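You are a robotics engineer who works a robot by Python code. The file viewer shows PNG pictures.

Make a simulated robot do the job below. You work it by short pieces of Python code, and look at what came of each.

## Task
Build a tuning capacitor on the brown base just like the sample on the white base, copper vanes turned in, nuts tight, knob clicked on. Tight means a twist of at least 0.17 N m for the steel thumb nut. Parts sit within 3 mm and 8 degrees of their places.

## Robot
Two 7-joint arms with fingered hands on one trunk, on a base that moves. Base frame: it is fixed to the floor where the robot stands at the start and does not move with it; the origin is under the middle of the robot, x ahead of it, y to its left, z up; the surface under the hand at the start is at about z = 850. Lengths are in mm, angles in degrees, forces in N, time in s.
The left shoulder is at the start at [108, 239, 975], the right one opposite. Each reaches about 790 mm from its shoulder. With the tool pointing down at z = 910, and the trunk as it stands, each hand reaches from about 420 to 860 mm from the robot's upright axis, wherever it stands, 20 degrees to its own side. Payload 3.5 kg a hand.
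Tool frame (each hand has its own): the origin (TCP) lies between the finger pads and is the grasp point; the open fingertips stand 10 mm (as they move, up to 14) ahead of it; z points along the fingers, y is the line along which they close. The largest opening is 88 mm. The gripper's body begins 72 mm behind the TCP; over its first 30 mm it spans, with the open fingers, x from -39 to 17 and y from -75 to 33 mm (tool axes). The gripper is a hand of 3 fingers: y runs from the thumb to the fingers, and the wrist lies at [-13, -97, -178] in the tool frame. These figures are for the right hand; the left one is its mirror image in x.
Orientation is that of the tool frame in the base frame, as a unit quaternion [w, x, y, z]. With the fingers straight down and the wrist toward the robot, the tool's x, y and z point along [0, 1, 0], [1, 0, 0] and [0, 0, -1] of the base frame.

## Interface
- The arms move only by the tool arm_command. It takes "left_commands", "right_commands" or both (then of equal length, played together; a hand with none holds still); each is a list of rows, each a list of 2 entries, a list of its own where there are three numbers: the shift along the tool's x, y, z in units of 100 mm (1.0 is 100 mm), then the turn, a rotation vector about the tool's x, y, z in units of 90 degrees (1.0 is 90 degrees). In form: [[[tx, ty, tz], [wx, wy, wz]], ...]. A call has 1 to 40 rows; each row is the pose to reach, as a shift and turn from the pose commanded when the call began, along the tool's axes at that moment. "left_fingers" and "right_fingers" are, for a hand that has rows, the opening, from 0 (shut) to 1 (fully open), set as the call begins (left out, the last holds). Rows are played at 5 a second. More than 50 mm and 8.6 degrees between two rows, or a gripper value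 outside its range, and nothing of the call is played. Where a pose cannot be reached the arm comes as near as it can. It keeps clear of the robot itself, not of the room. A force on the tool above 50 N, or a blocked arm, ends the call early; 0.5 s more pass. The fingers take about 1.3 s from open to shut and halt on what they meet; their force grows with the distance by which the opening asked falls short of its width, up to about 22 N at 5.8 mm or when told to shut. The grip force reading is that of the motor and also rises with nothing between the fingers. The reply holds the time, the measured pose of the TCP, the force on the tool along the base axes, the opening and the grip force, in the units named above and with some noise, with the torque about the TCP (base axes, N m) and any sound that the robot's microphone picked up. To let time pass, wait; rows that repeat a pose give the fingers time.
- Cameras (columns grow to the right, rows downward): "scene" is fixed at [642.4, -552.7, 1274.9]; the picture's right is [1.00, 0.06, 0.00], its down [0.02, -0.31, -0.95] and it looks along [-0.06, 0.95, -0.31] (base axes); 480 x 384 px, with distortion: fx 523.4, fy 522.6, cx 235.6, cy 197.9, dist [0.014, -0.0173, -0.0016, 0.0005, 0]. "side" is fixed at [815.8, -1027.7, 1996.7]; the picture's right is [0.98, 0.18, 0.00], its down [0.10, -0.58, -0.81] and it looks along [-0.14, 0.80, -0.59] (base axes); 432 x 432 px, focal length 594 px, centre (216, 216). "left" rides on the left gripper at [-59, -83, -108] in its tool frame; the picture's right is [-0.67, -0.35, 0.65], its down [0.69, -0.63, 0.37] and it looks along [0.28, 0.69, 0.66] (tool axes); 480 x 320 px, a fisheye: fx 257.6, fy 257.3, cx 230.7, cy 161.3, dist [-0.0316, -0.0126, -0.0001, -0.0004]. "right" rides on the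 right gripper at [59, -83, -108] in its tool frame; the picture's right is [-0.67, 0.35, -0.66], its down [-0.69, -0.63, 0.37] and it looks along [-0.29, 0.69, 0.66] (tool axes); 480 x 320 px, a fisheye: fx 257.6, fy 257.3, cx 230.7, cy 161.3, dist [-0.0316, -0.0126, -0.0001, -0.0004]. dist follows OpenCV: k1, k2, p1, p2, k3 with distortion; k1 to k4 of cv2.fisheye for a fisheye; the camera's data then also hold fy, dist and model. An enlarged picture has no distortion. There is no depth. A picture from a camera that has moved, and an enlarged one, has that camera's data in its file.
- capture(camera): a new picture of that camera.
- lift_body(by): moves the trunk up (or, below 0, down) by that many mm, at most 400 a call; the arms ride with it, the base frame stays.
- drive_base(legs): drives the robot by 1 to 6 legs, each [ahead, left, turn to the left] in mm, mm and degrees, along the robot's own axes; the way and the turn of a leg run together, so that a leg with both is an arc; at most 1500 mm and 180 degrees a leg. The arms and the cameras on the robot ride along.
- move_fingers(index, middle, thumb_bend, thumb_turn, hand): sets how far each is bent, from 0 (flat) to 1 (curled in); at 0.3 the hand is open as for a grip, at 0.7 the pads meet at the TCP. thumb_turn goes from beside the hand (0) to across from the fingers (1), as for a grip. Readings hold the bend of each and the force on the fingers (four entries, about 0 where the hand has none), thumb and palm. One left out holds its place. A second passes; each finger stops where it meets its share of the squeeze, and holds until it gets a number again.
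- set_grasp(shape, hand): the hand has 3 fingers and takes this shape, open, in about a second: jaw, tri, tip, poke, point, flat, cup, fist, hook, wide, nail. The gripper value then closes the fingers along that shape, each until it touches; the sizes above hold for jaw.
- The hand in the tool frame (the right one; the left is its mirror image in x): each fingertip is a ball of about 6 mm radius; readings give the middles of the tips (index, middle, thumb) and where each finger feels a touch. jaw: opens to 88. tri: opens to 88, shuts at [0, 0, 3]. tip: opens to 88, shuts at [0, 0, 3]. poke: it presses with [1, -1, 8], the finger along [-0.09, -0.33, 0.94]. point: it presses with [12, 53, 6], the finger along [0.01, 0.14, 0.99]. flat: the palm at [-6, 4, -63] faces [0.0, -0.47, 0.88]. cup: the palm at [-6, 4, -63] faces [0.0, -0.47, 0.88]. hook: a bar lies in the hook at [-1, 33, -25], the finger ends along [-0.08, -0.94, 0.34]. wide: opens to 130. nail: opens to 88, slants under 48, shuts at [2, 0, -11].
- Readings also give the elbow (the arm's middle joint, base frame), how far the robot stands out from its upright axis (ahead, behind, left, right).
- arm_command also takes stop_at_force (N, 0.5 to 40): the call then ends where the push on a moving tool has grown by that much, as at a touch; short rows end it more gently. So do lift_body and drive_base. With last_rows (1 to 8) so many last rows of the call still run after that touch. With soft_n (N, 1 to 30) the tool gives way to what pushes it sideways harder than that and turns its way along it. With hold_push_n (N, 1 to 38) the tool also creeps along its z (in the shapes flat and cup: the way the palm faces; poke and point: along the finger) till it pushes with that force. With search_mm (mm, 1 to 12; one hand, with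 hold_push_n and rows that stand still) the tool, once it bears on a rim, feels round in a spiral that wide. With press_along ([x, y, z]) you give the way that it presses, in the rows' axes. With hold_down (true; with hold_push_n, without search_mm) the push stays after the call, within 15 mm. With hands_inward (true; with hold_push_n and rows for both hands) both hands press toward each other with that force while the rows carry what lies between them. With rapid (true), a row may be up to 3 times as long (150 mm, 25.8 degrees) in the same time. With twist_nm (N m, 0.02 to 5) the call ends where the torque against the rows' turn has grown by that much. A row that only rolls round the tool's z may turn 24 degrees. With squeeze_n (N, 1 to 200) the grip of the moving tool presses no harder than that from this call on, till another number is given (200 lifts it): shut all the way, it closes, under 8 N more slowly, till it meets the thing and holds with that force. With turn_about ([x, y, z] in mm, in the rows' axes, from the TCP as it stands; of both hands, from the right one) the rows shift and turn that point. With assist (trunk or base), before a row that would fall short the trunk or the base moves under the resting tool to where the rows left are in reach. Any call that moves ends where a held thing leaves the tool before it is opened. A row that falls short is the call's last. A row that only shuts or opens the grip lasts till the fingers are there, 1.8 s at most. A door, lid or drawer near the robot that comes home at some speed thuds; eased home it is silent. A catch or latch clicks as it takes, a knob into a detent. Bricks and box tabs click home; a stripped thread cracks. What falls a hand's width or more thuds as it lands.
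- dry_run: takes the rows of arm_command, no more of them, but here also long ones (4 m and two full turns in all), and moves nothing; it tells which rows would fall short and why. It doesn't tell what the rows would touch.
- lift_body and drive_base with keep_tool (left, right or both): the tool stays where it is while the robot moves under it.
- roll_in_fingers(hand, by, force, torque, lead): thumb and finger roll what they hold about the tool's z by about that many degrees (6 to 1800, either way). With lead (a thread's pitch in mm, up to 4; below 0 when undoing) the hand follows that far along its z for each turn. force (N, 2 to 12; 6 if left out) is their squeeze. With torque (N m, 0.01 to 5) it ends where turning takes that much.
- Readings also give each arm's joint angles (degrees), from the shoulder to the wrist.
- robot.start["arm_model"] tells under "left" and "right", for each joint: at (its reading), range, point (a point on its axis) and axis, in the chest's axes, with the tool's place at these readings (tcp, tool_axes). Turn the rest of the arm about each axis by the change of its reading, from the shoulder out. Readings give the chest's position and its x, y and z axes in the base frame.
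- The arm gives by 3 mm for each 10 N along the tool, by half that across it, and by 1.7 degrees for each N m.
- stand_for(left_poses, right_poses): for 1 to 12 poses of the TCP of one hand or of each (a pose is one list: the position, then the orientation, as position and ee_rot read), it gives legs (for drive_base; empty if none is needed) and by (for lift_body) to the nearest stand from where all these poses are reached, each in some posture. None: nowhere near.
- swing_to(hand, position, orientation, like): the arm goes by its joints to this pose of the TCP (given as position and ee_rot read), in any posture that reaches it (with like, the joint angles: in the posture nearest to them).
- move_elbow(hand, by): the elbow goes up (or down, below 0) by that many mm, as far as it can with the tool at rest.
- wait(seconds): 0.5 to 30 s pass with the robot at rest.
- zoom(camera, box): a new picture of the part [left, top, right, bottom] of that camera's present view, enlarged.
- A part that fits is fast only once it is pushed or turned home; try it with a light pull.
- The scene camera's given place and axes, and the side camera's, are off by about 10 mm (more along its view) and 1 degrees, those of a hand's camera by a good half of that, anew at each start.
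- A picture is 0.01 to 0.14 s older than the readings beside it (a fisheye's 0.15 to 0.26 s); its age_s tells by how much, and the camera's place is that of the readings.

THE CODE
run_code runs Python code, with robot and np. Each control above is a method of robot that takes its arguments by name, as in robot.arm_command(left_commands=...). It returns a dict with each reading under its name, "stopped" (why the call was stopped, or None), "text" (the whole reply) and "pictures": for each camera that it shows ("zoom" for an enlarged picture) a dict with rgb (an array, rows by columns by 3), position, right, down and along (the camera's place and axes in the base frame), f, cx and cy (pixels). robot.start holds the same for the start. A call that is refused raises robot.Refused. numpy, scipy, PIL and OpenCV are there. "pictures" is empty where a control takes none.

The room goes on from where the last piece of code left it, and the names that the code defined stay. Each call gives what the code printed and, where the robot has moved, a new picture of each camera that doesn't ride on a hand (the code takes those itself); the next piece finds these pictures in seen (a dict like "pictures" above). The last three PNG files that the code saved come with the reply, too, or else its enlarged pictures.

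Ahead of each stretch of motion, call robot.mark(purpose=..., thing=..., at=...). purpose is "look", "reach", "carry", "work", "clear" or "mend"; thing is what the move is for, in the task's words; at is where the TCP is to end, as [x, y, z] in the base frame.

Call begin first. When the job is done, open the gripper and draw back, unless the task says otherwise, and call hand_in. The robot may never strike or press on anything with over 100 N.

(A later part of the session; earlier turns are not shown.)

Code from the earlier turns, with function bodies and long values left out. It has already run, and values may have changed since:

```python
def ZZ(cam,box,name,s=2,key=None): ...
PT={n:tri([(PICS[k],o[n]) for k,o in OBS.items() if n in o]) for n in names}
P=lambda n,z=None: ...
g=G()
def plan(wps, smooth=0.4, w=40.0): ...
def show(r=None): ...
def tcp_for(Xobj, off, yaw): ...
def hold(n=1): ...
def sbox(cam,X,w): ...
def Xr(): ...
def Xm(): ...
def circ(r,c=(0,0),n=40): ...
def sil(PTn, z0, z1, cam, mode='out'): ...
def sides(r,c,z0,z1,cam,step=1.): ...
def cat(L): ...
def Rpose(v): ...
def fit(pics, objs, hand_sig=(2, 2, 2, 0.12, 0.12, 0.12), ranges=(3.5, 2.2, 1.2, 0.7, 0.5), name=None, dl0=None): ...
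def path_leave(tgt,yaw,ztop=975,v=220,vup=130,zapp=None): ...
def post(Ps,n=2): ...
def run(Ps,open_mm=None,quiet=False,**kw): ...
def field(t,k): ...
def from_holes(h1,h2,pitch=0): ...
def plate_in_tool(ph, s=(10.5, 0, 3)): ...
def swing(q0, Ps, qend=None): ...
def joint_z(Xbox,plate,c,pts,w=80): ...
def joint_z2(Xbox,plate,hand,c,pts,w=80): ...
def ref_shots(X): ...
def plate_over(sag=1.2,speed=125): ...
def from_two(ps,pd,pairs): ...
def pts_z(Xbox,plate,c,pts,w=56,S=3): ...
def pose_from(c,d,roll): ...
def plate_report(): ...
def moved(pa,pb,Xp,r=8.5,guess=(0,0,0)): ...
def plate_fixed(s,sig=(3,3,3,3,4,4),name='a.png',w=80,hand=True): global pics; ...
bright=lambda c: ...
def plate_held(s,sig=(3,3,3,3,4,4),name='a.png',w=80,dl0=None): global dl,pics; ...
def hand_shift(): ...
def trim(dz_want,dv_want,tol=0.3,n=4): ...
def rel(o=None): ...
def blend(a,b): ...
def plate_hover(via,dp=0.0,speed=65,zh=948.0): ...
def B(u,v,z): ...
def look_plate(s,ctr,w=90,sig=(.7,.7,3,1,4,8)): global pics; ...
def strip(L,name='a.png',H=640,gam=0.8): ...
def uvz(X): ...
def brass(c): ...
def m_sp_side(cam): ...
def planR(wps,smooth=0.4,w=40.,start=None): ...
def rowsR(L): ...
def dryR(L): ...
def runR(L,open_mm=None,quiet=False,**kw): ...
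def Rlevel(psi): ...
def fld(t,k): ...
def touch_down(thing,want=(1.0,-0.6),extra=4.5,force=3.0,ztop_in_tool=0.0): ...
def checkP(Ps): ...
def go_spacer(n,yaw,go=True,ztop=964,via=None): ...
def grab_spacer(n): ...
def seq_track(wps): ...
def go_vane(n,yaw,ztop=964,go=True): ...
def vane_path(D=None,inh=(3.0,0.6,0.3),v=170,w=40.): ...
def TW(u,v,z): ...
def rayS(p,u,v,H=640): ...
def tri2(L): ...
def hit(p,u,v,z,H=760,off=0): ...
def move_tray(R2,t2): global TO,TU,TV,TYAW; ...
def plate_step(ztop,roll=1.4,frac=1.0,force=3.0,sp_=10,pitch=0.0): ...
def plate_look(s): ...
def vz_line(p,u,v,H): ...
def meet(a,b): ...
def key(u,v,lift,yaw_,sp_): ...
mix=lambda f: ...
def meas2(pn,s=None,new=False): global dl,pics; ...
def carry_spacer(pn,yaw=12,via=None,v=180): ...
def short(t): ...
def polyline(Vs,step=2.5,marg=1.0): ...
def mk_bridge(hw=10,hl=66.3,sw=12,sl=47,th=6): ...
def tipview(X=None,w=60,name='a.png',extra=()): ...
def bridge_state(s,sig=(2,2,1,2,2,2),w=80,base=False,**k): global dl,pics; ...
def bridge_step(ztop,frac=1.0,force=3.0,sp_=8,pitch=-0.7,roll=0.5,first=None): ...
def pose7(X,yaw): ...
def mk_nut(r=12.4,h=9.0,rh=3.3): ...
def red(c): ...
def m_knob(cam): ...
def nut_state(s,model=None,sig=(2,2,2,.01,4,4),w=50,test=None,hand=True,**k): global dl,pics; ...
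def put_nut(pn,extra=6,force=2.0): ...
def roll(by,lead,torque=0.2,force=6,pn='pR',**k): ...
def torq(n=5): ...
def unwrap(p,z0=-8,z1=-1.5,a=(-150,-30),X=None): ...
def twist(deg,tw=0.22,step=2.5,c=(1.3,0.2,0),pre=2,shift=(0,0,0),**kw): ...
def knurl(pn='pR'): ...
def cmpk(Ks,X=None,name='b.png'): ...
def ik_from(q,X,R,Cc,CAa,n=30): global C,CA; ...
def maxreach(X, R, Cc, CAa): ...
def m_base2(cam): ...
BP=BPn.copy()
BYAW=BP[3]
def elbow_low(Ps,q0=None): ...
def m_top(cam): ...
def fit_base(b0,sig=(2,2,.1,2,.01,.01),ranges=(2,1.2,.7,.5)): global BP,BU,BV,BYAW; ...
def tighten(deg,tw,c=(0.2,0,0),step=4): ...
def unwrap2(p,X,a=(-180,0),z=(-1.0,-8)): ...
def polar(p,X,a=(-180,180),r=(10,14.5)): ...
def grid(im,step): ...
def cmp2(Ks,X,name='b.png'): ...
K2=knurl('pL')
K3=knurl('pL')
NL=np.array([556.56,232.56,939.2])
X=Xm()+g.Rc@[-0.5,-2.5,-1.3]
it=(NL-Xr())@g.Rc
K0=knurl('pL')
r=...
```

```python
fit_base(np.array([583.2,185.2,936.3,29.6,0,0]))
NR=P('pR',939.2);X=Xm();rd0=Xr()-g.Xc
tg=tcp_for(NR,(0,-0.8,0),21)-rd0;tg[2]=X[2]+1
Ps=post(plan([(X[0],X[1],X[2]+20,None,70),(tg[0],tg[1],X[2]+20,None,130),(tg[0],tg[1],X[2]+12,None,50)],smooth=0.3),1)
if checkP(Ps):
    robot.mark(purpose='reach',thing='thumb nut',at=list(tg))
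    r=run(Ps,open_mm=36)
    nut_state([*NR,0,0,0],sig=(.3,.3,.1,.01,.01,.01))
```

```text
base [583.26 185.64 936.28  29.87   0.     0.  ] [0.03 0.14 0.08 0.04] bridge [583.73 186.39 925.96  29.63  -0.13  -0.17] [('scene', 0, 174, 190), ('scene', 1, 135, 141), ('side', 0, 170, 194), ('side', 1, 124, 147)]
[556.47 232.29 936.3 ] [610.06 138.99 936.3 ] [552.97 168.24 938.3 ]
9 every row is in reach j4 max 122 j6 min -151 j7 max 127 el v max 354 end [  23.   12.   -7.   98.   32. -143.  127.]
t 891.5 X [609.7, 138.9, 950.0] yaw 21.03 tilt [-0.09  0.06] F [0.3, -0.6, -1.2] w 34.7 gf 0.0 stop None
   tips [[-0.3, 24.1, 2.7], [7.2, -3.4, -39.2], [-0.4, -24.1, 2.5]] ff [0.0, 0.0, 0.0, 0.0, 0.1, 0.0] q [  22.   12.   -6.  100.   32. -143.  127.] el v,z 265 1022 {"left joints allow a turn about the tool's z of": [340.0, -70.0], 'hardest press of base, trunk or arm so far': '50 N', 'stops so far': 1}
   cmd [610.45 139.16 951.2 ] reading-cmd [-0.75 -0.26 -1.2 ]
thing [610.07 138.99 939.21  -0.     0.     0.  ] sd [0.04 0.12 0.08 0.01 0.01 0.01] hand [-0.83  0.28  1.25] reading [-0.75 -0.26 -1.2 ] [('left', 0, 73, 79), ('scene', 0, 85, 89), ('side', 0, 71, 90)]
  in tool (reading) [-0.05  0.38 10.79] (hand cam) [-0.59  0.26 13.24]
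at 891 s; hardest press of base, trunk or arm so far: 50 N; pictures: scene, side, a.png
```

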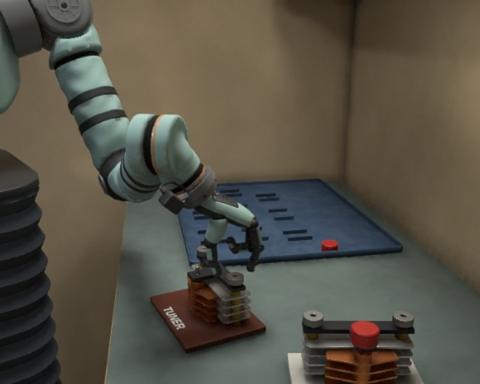

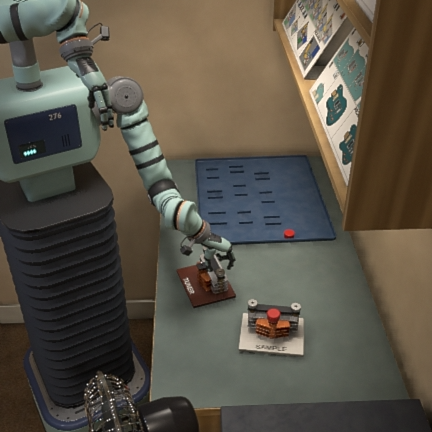

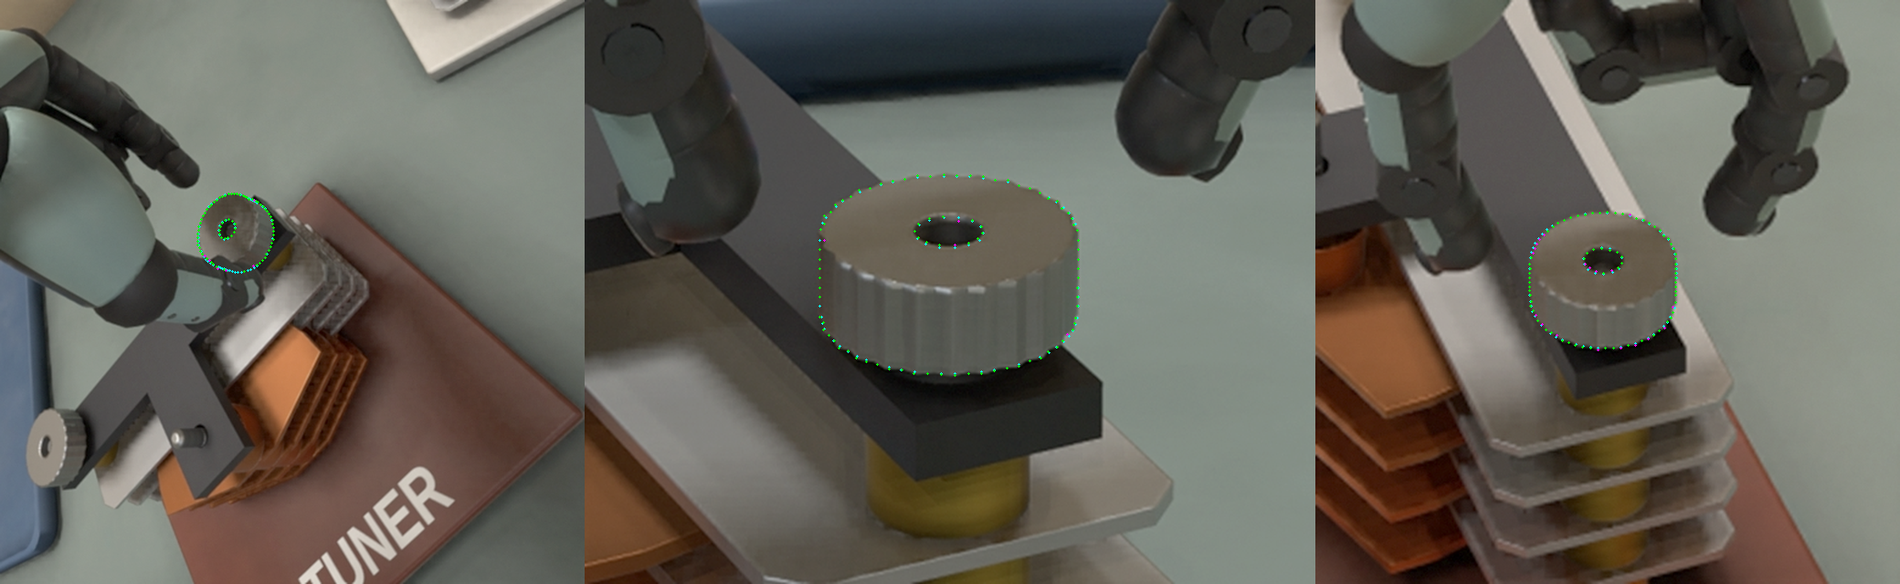

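```python
X=Xm()+g.Rc@[-0.1,1.0,13.6]
r=run(post(plan([(*X,None,22)],smooth=0.3),1),open_mm=31,quiet=True)
it=(NR-Xr())@g.Rc;print('by reading',it)
K0=knurl('pR');g.ob=np.array([*NR,0,0,0])
if abs(it[0])<1.8 and abs(it[1]+0.8)<2 and -5<it[2]<-1.3:
    r=roll(70,None,torque=None,force=12,pn='pR');K1=knurl('pR');cmp2([K0,K1],NR)
```

```text
by reading [-0.02 -1.66 -2.2 ]
t 900.4 X [611.5, 139.4, 937.6] yaw 21.03 tilt [-0.09  0.06] F [0.2, 0.0, 0.4] w 28.3 gf 0.1 stop it turns too hard, or the strokes slip, at about 0.18 N m
   tips [[-4.0, 20.0, 2.7], [7.0, -2.4, -43.8], [5.3, -20.5, 1.4]] ff [0.1, 0.0, 0.0, 0.1, 0.0, 0.0] q [  22.   13.   -8.   98.   32. -140.  127.] el v,z 268 1019 {'left_mean force': [-0.19, 0.15, -0.11], 'right_mean force': [0.18, 0.04, 0.0], 'hardest press of base, trunk or arm so far': '50 N', 'stops so far': 1, 'fingers rolled': 43.0, 'strokes': 2}
torque [0.01, -0.04, 0.02]
time_s: 900.4
hardest press of base, trunk or arm so far: 50 N
stops so far: 1
fingers rolled: 43.0
strokes: 2
stopped: it turns too hard, or the strokes slip, at about 0.18 N m
thing [610.09 138.88 939.24  -0.     0.39  -0.08] sd [0.06 0.2  0.14 0.01 0.31 0.48] hand [-1.25  0.53  0.68] reading [ 0.18  0.17 -0.6 ] [('left', 0, 78, 84), ('scene', 0, 80, 90), ('side', 0, 72, 88)]
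  in tool (reading) [ 0.02 -1.51 -1.64] (hand cam) [-0.83 -0.3  -0.37]
sank -0.043288105258284304
at 900 s; hardest press of base, trunk or arm so far: 50 N; pictures: scene, side, a.png, b.png
```

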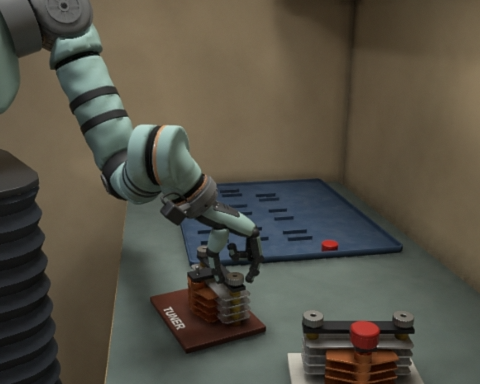

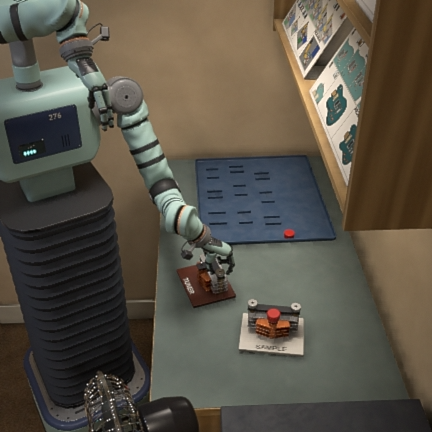

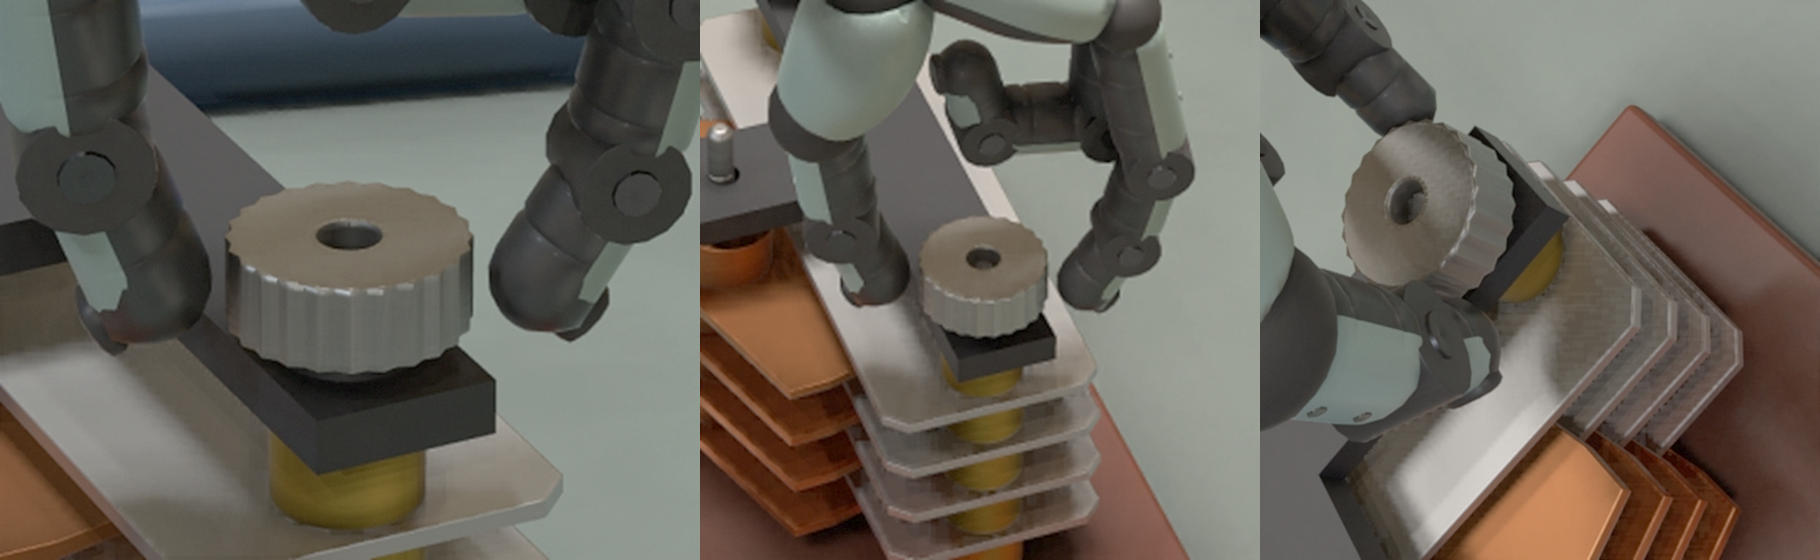

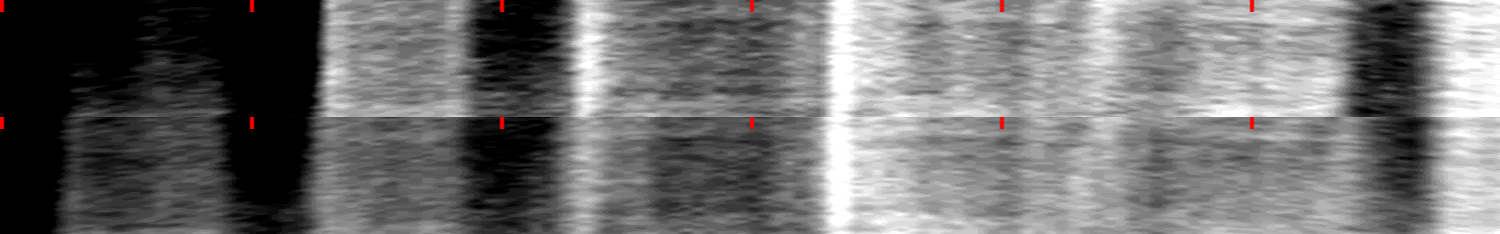

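```python
g.Xc=Xr()+[0.0,-0.2,0]
tg=P('K',898)+[-2.0,0.3,0];Ps=path_leave(tg,13,ztop=962,zapp=922)[:-1]
if checkP(Ps):
    robot.mark(purpose='reach',thing='knob',at=list(P('K',869)))
    run(Ps,open_mm=44)
    r=robot.set_grasp(shape='jaw',hand='left');g.r=r;show()
    def m_knob2(cam): return cat([sil(circ(15.2,n=60),-17,-0.4,cam,'far'),sides(15.9,(0,0),-12,-2,cam,0.7)])
    o=nut_state([*PT['K'],0,0,0],model=m_knob2,sig=(1,1,.1,.01,.01,.01),test=red,w=70)
```

```text
14 every row is in reach j4 max 107 j6 min -143 j7 max 127 el v max 483 end [ -6.  50.   9.  90.  42. -83.  85.]
t 903.4 X [774.4, 425.6, 894.9] yaw 13.32 tilt [0. 0.] F [0.5, 0.5, -0.6] w 43.5 gf 0.0 stop None
   tips [[-0.6, 27.3, 3.1], [7.6, -4.1, -39.8], [-0.1, -28.4, 2.6]] ff [0.0, 0.0, 0.0, 0.0, 0.0, 0.1] q [ -6.  49.  10.  90.  42. -83.  85.] el v,z 481 1092 {"left joints allow a turn about the tool's z of": [120.0, -100.0], 'hardest press of base, trunk or arm so far': '50 N', 'stops so far': 1}
   cmd [774.82 424.69 898.  ] reading-cmd [-0.42  0.91 -3.1 ]
t 904.3 X [774.0, 425.0, 895.4] yaw 13.32 tilt [-0.16 -0.02] F [0.7, -0.1, 0.3] w 79.8 gf 0.1 stop None
   tips [[-5.5, 48.8, 1.8], [9.2, 43.5, 3.8], [0.3, -49.9, 1.3]] ff [0.1, 0.0, 0.1, 0.1, 0.0, 0.0] q [ -7.  49.  10.  91.  42. -84.  85.] el v,z 481 1092 {'hardest press of base, trunk or arm so far': '50 N', 'stops so far': 1}
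thing [776.9  424.06 873.74   0.    -0.    -0.  ] sd [0.06 0.19 0.09 0.01 0.01 0.01] hand [-1.43 -0.51 -1.68] reading [-0.82  0.31 -2.6 ] [('left', 0, 59, 63), ('scene', 0, 41, 59), ('side', 0, 52, 58)]
  in tool (reading) [-1.56  2.61 21.66] (hand cam) [-0.9   3.39 22.59]
at 904 s; hardest press of base, trunk or arm so far: 50 N; pictures: scene, side, a.png
```

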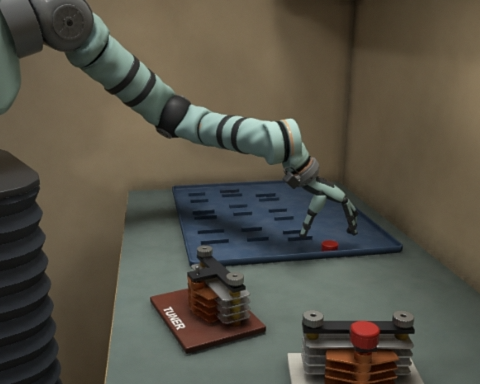

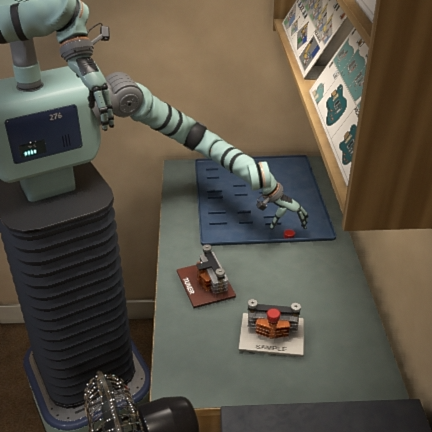

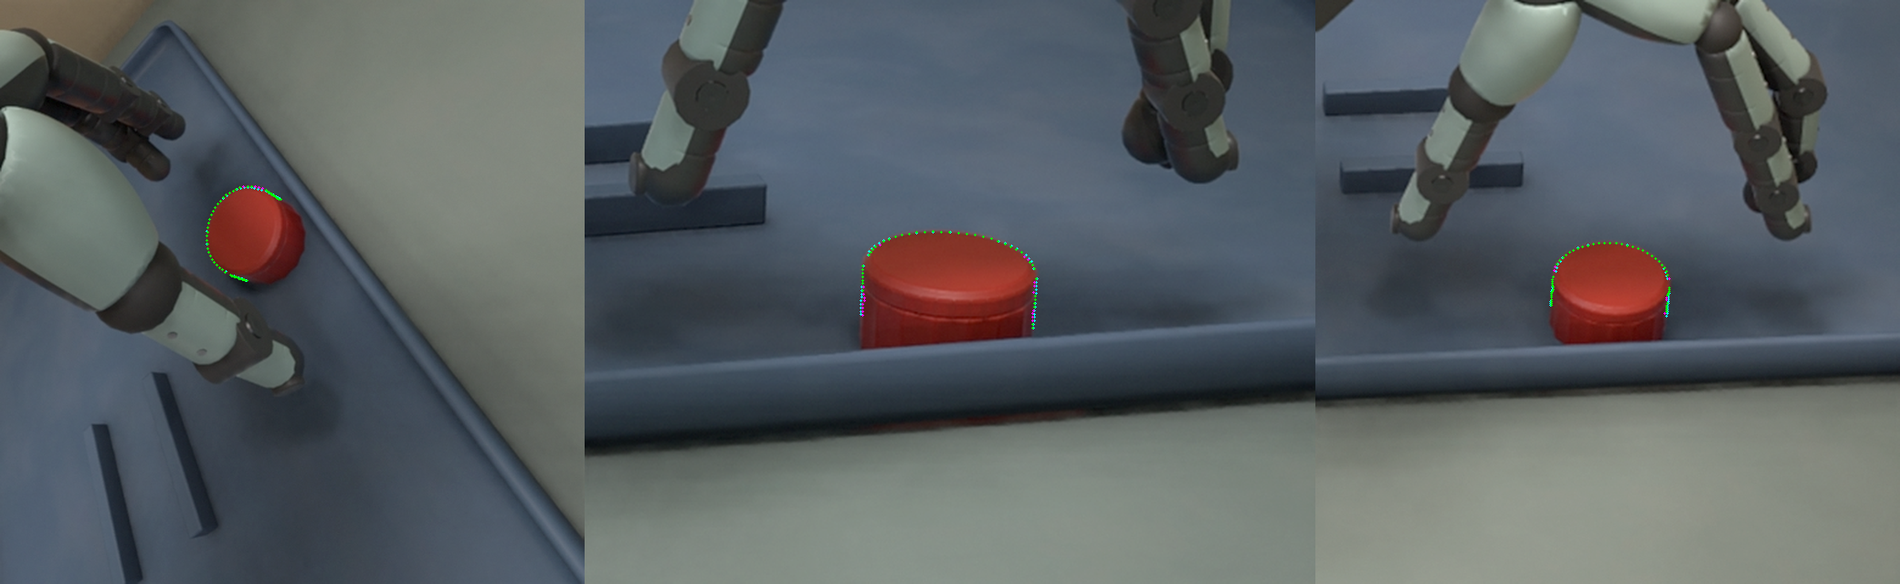

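```python
PT['K']=o[:3].copy();X=Xm()+g.Rc@[-1.9,3.0,25.0]
robot.mark(purpose='reach',thing='knob',at=list(X))
r=run(post(plan([(X[0],X[1],X[2]+13,None,20),(*X,None,20)],smooth=0.3),1),open_mm=42,stop_at_force=3)
it=(PT['K']-Xr())@g.Rc;print('by reading',it)
if not r['stopped'] and -1.0<it[0]<2.6 and -6.5<it[2]<-1.5 and abs(it[1])<3.5:
    r=run(hold(3),open_mm=22,squeeze_n=7.9)
o=nut_state([*PT['K'],0,0,0],model=m_knob2,sig=(2,2,.3,.01,1,1),test=red,w=60)
```

```text
t 906.4 X [776.7, 422.7, 868.8] yaw 13.16 tilt [-0.16 -0.02] F [-0.4, 0.8, -0.2] w 42.7 gf 0.0 stop None
   tips [[-4.7, 27.2, 3.1], [8.0, 26.7, 2.8], [-0.3, -26.5, 1.6]] ff [0.0, 0.0, 0.0, 0.0, 0.1, 0.0] q [ -5.  47.   8.  86.  38. -78.  84.] el v,z 471 1084 {"left joints allow a turn about the tool's z of": [50.0, -100.0], 'hardest press of base, trunk or arm so far': '50 N', 'stops so far': 1}
   cmd [778.17 423.51 873.  ] reading-cmd [-1.47 -0.81 -4.2 ]
by reading [ 1.28  0.5  -4.94]
t 907.9 X [776.7, 422.8, 868.7] yaw 13.16 tilt [-0.16 -0.02] F [0.0, 0.2, 0.4] w 27.7 gf 5.3 stop None
   tips [[-4.5, 17.0, 3.1], [9.1, 20.2, 2.7], [0.1, -18.9, 2.1]] ff [2.8, 1.5, 0.0, 0.0, 4.4, 0.0] q [ -5.  47.   8.  86.  38. -78.  84.] el v,z 471 1084 {'left_mean force': [-0.14, 0.06, 0.3], 'left_touch': [[-4.4, 14.7, 1.8], [8.4, 15.7, 1.6], [0.8, -14.5, 1.3]], 'right_mean force': [0.08, 0.16, -0.2], "left joints allow a turn about the tool's z of": [50.0, -100.0], 'hardest press of base, trunk or arm so far': '50 N', 'stops so far': 1}
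   cmd [778.17 423.51 873.  ] reading-cmd [-1.47 -0.71 -4.3 ]
thing [776.61 424.34 873.95  -0.     0.27   0.14] sd [0.1  0.3  0.17 0.01 0.64 0.49] hand [-2.83 -2.52 -0.97] reading [-1.47 -0.71 -4.3 ] [('left', 0, 34, 38), ('scene', 0, 34, 43), ('side', 0, 38, 52)]
  in tool (reading) [ 1.52  0.26 -5.25] (hand cam) [ 2.98  1.99 -1.92]
at 908 s; hardest press of base, trunk or arm so far: 50 N; pictures: scene, side, a.png
```

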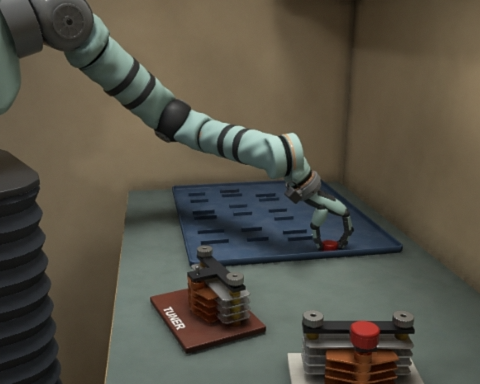

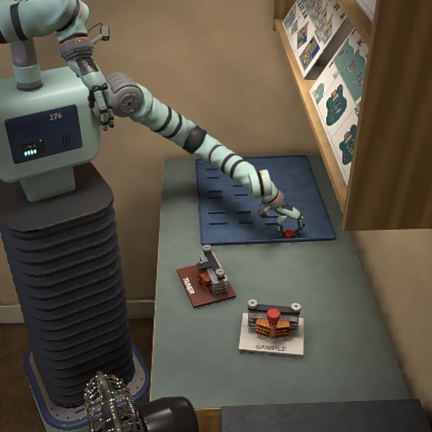

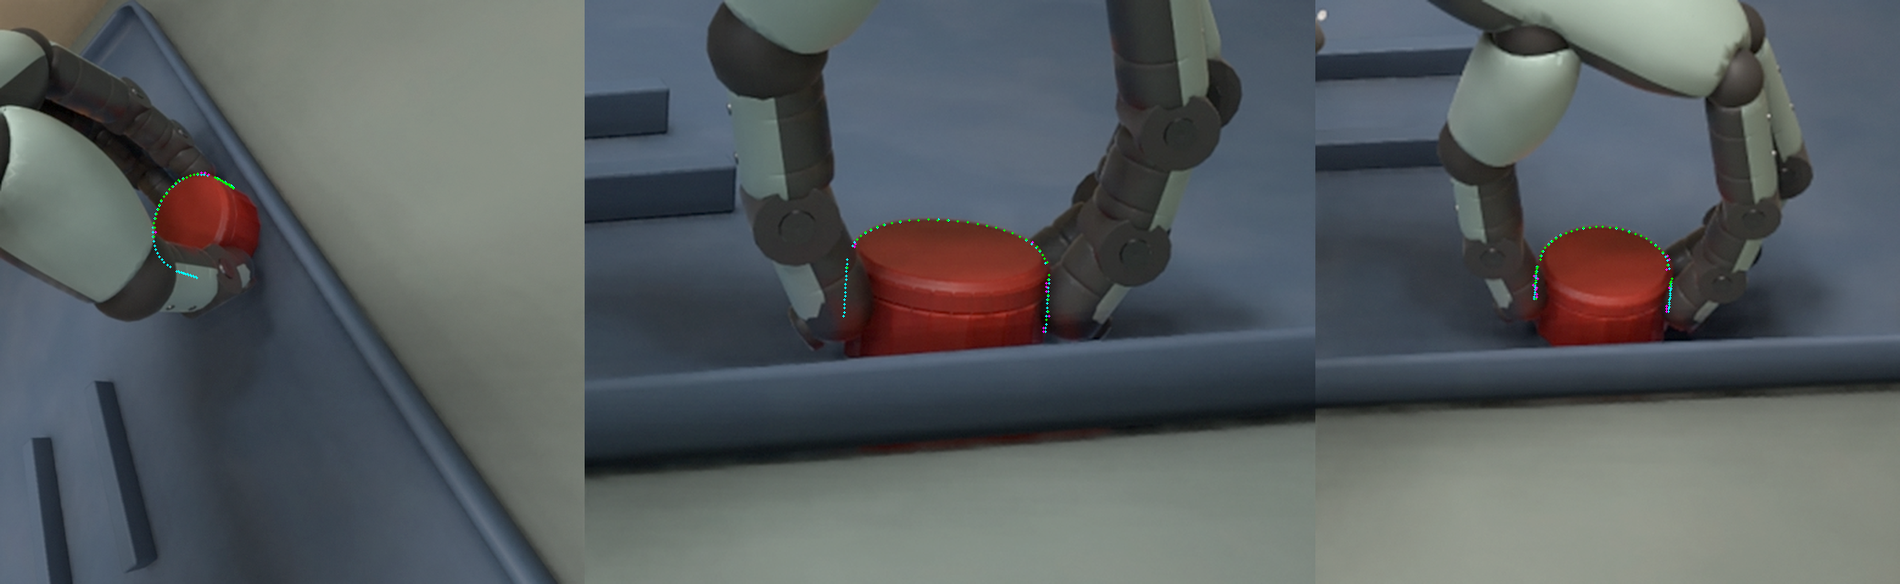

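```python
g.ink=np.array([1.8,0.4,-4.5]);g.Xc=Xr()+[0,0,0.5];X=Xm();YK=10
tg=tcp_for(P('sh',961.5),g.ink,YK)+[1.5,-1.0,-0.5]
Ps=post(plan([(X[0]-0.3,X[1]+1.2,X[2]+12,None,35),(X[0],X[1],X[2]+40,None,90),(670,300,970,YK,170),(tg[0]+5,tg[1]+6,970,YK,150),(*tg,YK,45)]),2)
if checkP(Ps):
    robot.mark(purpose='carry',thing='knob',at=list(tg))
    r=run(Ps,open_mm=17,squeeze_n=10)
    def m_knob3(cam): return cat([sil(circ(15.2,n=60),-17,-0.4,cam,'far'),sides(15.9,(0,0),-16,-2,cam,0.7),sil(circ(15.4,n=60),-17.9,0,cam,'near')])
    ob=nut_state(list(Xr()+g.Rc@g.ink)+[0,0,0],model=m_knob3,sig=(3,3,3,.01,4,4),test=red,w=60,ranges=(4,2.5,1.5,1,.7,.5))
    g.bot=ob[:3]+Rpose(ob)@[0,0,-18];print('shaft-bottom',P('sh')-g.bot)
```

```text
20 every row is in reach j4 max 119 j6 min -149 j7 max 125 el v max 478 end [  13.   13.  -13.  115.   38. -147.  125.]
t 912.0 X [555.5, 166.8, 959.3] yaw 10.14 tilt [-0.1   0.23] F [0.4, 0.4, 0.0] w 25.7 gf 7.1 stop None
   tips [[-4.5, 17.0, 3.1], [9.0, 18.5, 3.2], [0.1, -18.9, 2.1]] ff [3.4, 2.7, 0.0, 0.0, 6.0, 0.1] q [  13.   13.  -11.  117.   38. -148.  124.] el v,z 314 1002 {'left_mean force': [-0.28, 0.24, -0.14], 'left_touch': [[-4.2, 13.8, 1.8], [7.9, 15.1, 2.1], [1.1, -14.9, 2.5]], 'right_mean force': [0.1, -0.02, 0.38], "left joints allow a turn about the tool's z of": [350.0, -30.0], 'hardest press of base, trunk or arm so far': '50 N', 'stops so far': 1}
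   cmd [554.39 165.4  956.5 ] reading-cmd [1.11 1.4  2.8 ]
thing [554.76 170.07 963.83   0.    -0.7    0.38] sd [0.09 0.27 0.15 0.01 0.3  0.41] hand [0.69 1.61 3.94] reading [1.11 1.4  2.8 ] [('left', 0, 48, 56), ('scene', 0, 70, 82), ('side', 0, 61, 81)]
  in tool (reading) [ 3.35 -0.16 -4.53] (hand cam) [ 3.08  0.21 -3.39]
shaft-bottom [-1.67 -1.61 -7.53]
at 912 s; hardest press of base, trunk or arm so far: 50 N; pictures: scene, side, a.png
```

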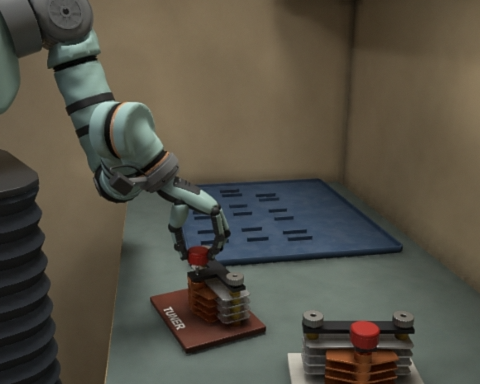

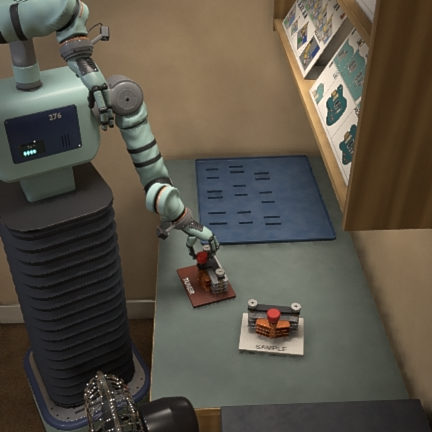

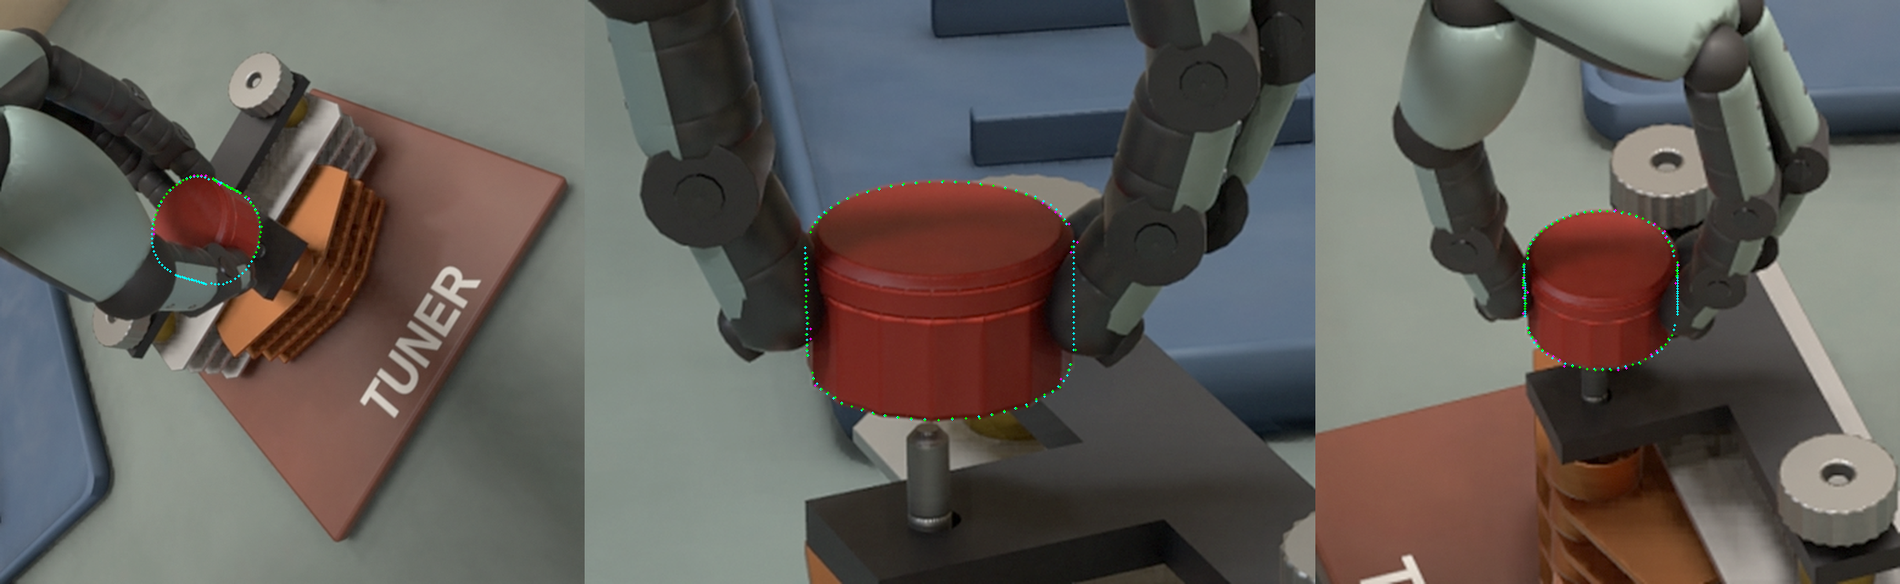

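```python
import inspect
SH=np.array([552.97,168.24,938.3])
ob=nut_state(list(g.ob),model=m_knob3,test=red,w=60)
print(BP,BYAW,PT if isinstance(PT,dict) else '')
print(SH-(ob[:3]+Rpose(ob)@[0,0,-18]))
```

```text
thing [554.8  170.13 963.78   0.    -0.66   0.6 ] sd [0.09 0.26 0.15 0.01 0.29 0.44] hand [0.91 1.82 3.64] reading [1.11 1.4  2.8 ] [('left', 0, 49, 56), ('scene', 0, 70, 83), ('side', 0, 59, 75)]
  in tool (reading) [ 3.4  -0.11 -4.48] (hand cam) [ 2.95  0.01 -3.64]
[583.26 185.64 936.3   29.87   0.     0.  ] 29.86831092099289 {'Bf': array([510.41, 529.15, 870.97]), 'Bn': array([535.14, 424.42, 870.8 ]), 'Bs': array([556.83, 484.94, 870.84]), 'K': array([776.9 , 424.06, 873.74]), 'N1': array([857.6, 460.8, 868.9]), 'N2': array([799.64, 832.47, 868.87]), 'P1f': array([610.21, 531.08, 866.84]), 'P1n': array([632.32, 425.66, 866.86]), 'P2f': array([577.84, 685.26, 866.86]), 'P2n': array([599.94, 579.99, 866.84]), 'P3f': array([671.69, 656.15, 866.86]), 'P3n': array([693.88, 550.74, 866.85]), 'P4f': array([467.84, 778.7 , 866.85]), 'P4n': array([490.  , 673.08, 866.85]), 'S1': array([559.04, 378.89, 865.84]), 'S10': array([813.62, 743.16, 865.86]), 'S2': array([600.25, 376.22, 865.86]), 'S3': array([520.58, 574.76, 865.9 ]), 'S4': array([496.03, 652.93, 865.86]), 'S5': array([548.46, 628.17, 865.9 ]), 'S6': array([699.93, 432.24, 865.9 ]), 'S7': array([656.55, 524.09, 865.84]), 'S8': array([664.96, 694.06, 865.86]), 'S9': array([759.3 , 760.21, 865.86]), 'V1': array([790.92, 524.81, 868.05]), 'V2': array([792.75, 619.07, 868.22]), 'V3': array([689.35, 811.98, 867.85]), 'V4': array([571.79, 801.26, 876.68]), 'pL': array([556.47, 232.29, 936.3 ]), 'pR': array([610.06, 138.99, 936.3 ]), 'sK': array([765.78,   4.52, 945.14]), 'sh': array([552.97, 168.24, 938.3 ]), 'snL':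 array([710.36,  36.18, 940.92]), 'snR': array([817.86,  41.65, 940.99])}
[-1.64 -1.68 -7.48]
at 912 s; hardest press of base, trunk or arm so far: 50 N; pictures: a.png
```

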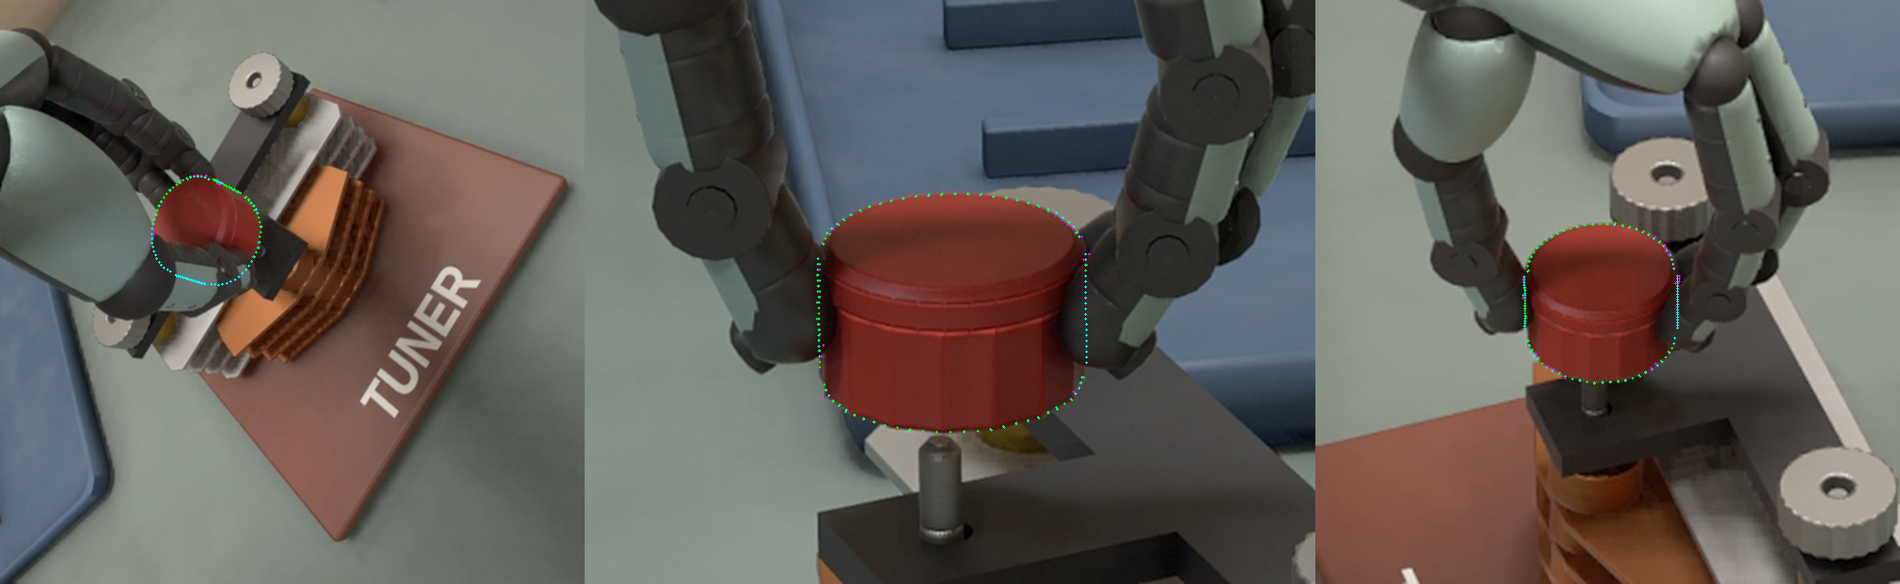

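```python
g.bot=ob[:3]+Rpose(ob)@[0,0,-18]
d=SH-g.bot;gap=-d[2];d[2]=0;X=Xm()+d;rd0=Xr()-Xm();z0=Xr()[2];print(Xm(),X,gap)
robot.mark(purpose='carry',thing='knob',at=[X[0],X[1],X[2]-gap-10])
Ps=plan([(X[0],X[1],X[2]-(gap-3),None,9),(X[0],X[1],X[2]-gap-11,None,6)],smooth=0.2);R0=g.Rc
r=run(Ps,stop_at_force=3.0);g.Rc=R0
if r['stopped']: g.Xc=Xr()-rd0
print(r['text'][:600])
ob=nut_state([*SH[:2],g.ob[2]+Xr()[2]-z0,0,0,0],model=m_knob3,test=red,w=60,sig=(3,3,3,.01,5,5),ranges=(3,2,1.5,1,.7,.5))
g.bot=ob[:3]+Rpose(ob)@[0,0,-18];print('shaft-bottom',SH-g.bot)
```

```text
[554.39 165.4  956.5 ] [552.75 163.72 956.5 ] 7.48022244466722
t 916.1 X [554.9, 164.4, 942.4] yaw 10.14 tilt [-0.1   0.23] F [-1.8, -0.2, -1.0] w 24.1 gf 8.6 stop stopped in row 16 (left hand): the force on the tool changed by as much as was asked; the commanded pose now lies on the row's line, as far along as the tool got
   tips [[-5.1, 17.3, 2.9], [10.7, 18.6, 2.8], [-0.8, -20.1, 2.8]] ff [4.9, 2.7, 0.0, 0.0, 7.4, 0.0] q [  12.   16.  -15.  114.   38. -144.  126.] el v,z 321 1004 {'left_touch': [[-2.6, 14.2, 3.0], [9.2, 15.4, 2.0], [-0.3, -15.8, 2.5]], "left joints allow a turn about the tool's z of": [350.0, -40.0], 'heard': 'snap', 'hardest press of base, trunk or arm so far': '50 N', 'stops so far': 1, 'stopped in row 16 (left hand)': "the force on the tool changed by as much as was asked; the commanded pose now lies on the row's line, as far along as the tool got"}
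   cmd [554.9 164.4 942.4] reading-cmd [2.15 0.68 4.38]
time_s: 916.1
left_position: [554.9, 164.4, 942.4]
left_ee_rot: [-0.001, 0.642, 0.767, -0.002]
left_force: [-1.8, -0.2, -1.0]
left_ft_torque: [0.0, 0.01, -0.04]
left_width: 24.1
left_finger_force: 8.6
left_shape: jaw
left_bend: [0.6, 0.59, 0.59, 1.0]
left_finger forces: [4.9, 2.7, 0.0, 0.0, 7.4, 0.0]
left_fingertips: [[-5.1, 17.3, 2.9], [10.7, 18.6, 2.8], [-0.8, -20.1, 2.8]]
left_touch: [[-2.6, 14.2, 3.0], [9.2, 15.4, 2.0], [-0.3, -15.8, 2.5]]
left_joint angles: [12.3, 15.6, -14.6, 114.3, 37.7, -144.0, 126.3]
left_elbow: [384.1, 413.4, 1003.7]
right_position: [388.2, -4.5, 1454.0]
right_ee_rot
thing [553.2  167.64 945.92  -0.     0.6   -0.05] sd [0.08 0.25 0.15 0.01 0.33 0.39] hand [0.87 1.88 2.37] reading [1.11 1.4  2.8 ] [('left', 0, 50, 55), ('scene', 0, 70, 83), ('side', 0, 65, 79)]
  in tool (reading) [ 3.48 -1.11 -3.52] (hand cam) [ 2.96 -0.96 -3.95]
shaft-bottom [-0.25  0.41 10.38]
at 916 s; hardest press of base, trunk or arm so far: 50 N; pictures: scene, side, a.png
```

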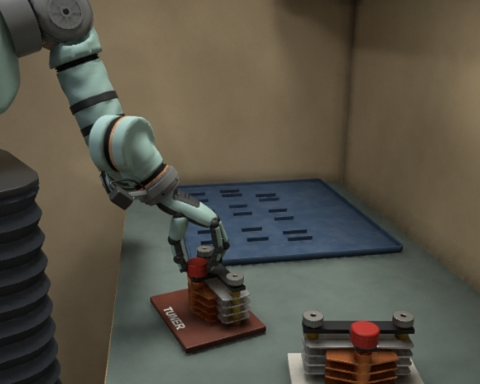

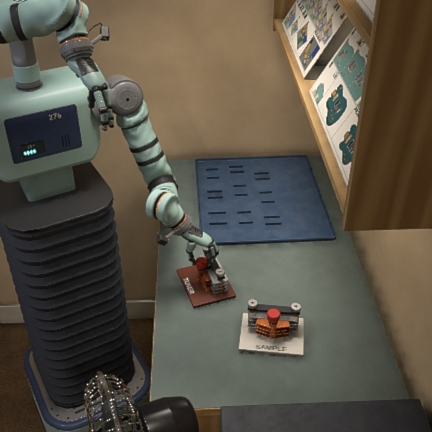

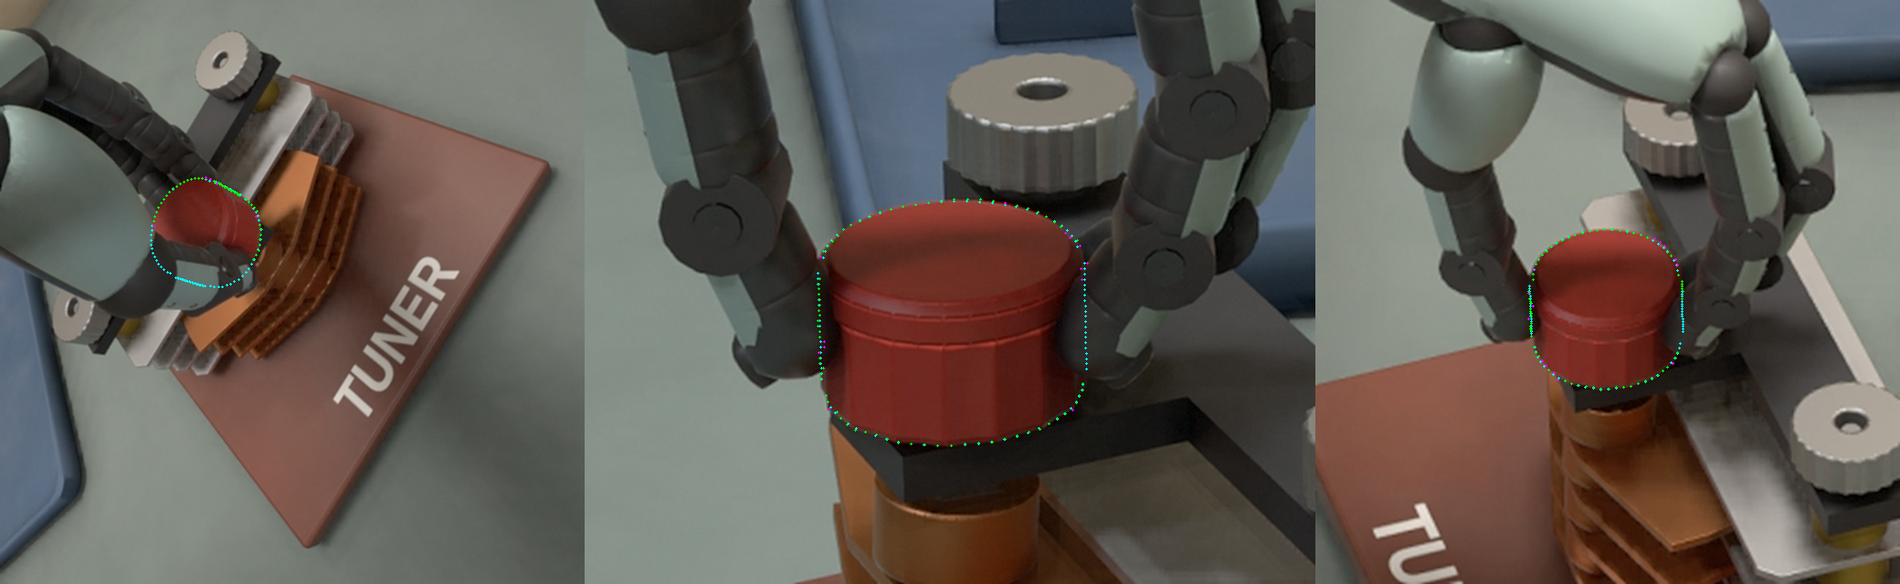

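```python
print(r['text'])
print([ (i,l[l.find('heard'):l.find('heard')+40]) for i,l in enumerate(g.log) if 'heard' in l])
sk=P('sK')
p2=[ZZ('scene',sbox('scene',sk-[0,0,7],60),None),ZZ('side',sbox('side',sk-[0,0,7],45),None)]
o,_,sd=fit(p2,[(m_knob3,[*sk,0,0,0],(3,3,3,.01,.5,.5),red)],name='b.png',ranges=(3,2,1.5,1,.7,.5));print(o,sd[6:12])
```

```text
time_s: 916.1
left_position: [554.9, 164.4, 942.4]
left_ee_rot: [-0.001, 0.642, 0.767, -0.002]
left_force: [-1.8, -0.2, -1.0]
left_ft_torque: [0.0, 0.01, -0.04]
left_width: 24.1
left_finger_force: 8.6
left_shape: jaw
left_bend: [0.6, 0.59, 0.59, 1.0]
left_finger forces: [4.9, 2.7, 0.0, 0.0, 7.4, 0.0]
left_fingertips: [[-5.1, 17.3, 2.9], [10.7, 18.6, 2.8], [-0.8, -20.1, 2.8]]
left_touch: [[-2.6, 14.2, 3.0], [9.2, 15.4, 2.0], [-0.3, -15.8, 2.5]]
left_joint angles: [12.3, 15.6, -14.6, 114.3, 37.7, -144.0, 126.3]
left_elbow: [384.1, 413.4, 1003.7]
right_position: [388.2, -4.5, 1454.0]
right_ee_rot: [-0.004, 0.941, 0.339, 0.001]
right_force: [-0.4, -0.9, 0.5]
right_ft_torque: [-0.01, 0.0, 0.0]
right_width: 87.5
right_finger_force: 0.0
right_shape: jaw
right_bend: [0.3, 0.3, 0.3, 0.97]
right_finger forces: [0.1, 0.1, 0.0, 0.0, 0.0, 0.0]
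right_fingertips: [[5.3, 49.9, 2.3], [-9.3, 49.2, 2.7], [0.0, -49.7, 0.8]]
right_joint angles: [146.0, 34.5, -96.2, 72.7, -97.0, 99.0, -144.7]
right_elbow: [40.7, -0.6, 1569.2]
left joints allow a turn about the tool's z of: [350.0, -40.0]
trunk travel left (down, up): [-362.0, 93.0]
robot x, y, heading: [80.0, 299.7, -50.5]
stands out: [495.0, 253.0, 375.0, 296.0]
chest position: [65.7, 314.5, 1287.7]
chest axes: [[0.6369, -0.7705, -0.026], [0.7708, 0.6371, -0.0008], [0.0172, -0.0195, 0.9997]]
heard: snap
hardest press of base, trunk or arm so far: 50 N
stops so far: 1
stopped in row 16 (left hand): the force on the tool changed by as much as was asked; the commanded pose now lies on the row's line, as far along as the tool got
[(275, 'heard: snap\nhardest press of base, trunk')]
[array([766.06,   4.15, 945.4 ,  -0.  ,   0.5 ,   0.05])] [0.06 0.19 0.14 0.01 0.33 0.3 ]
at 916 s; hardest press of base, trunk or arm so far: 50 N; pictures: b.png
```

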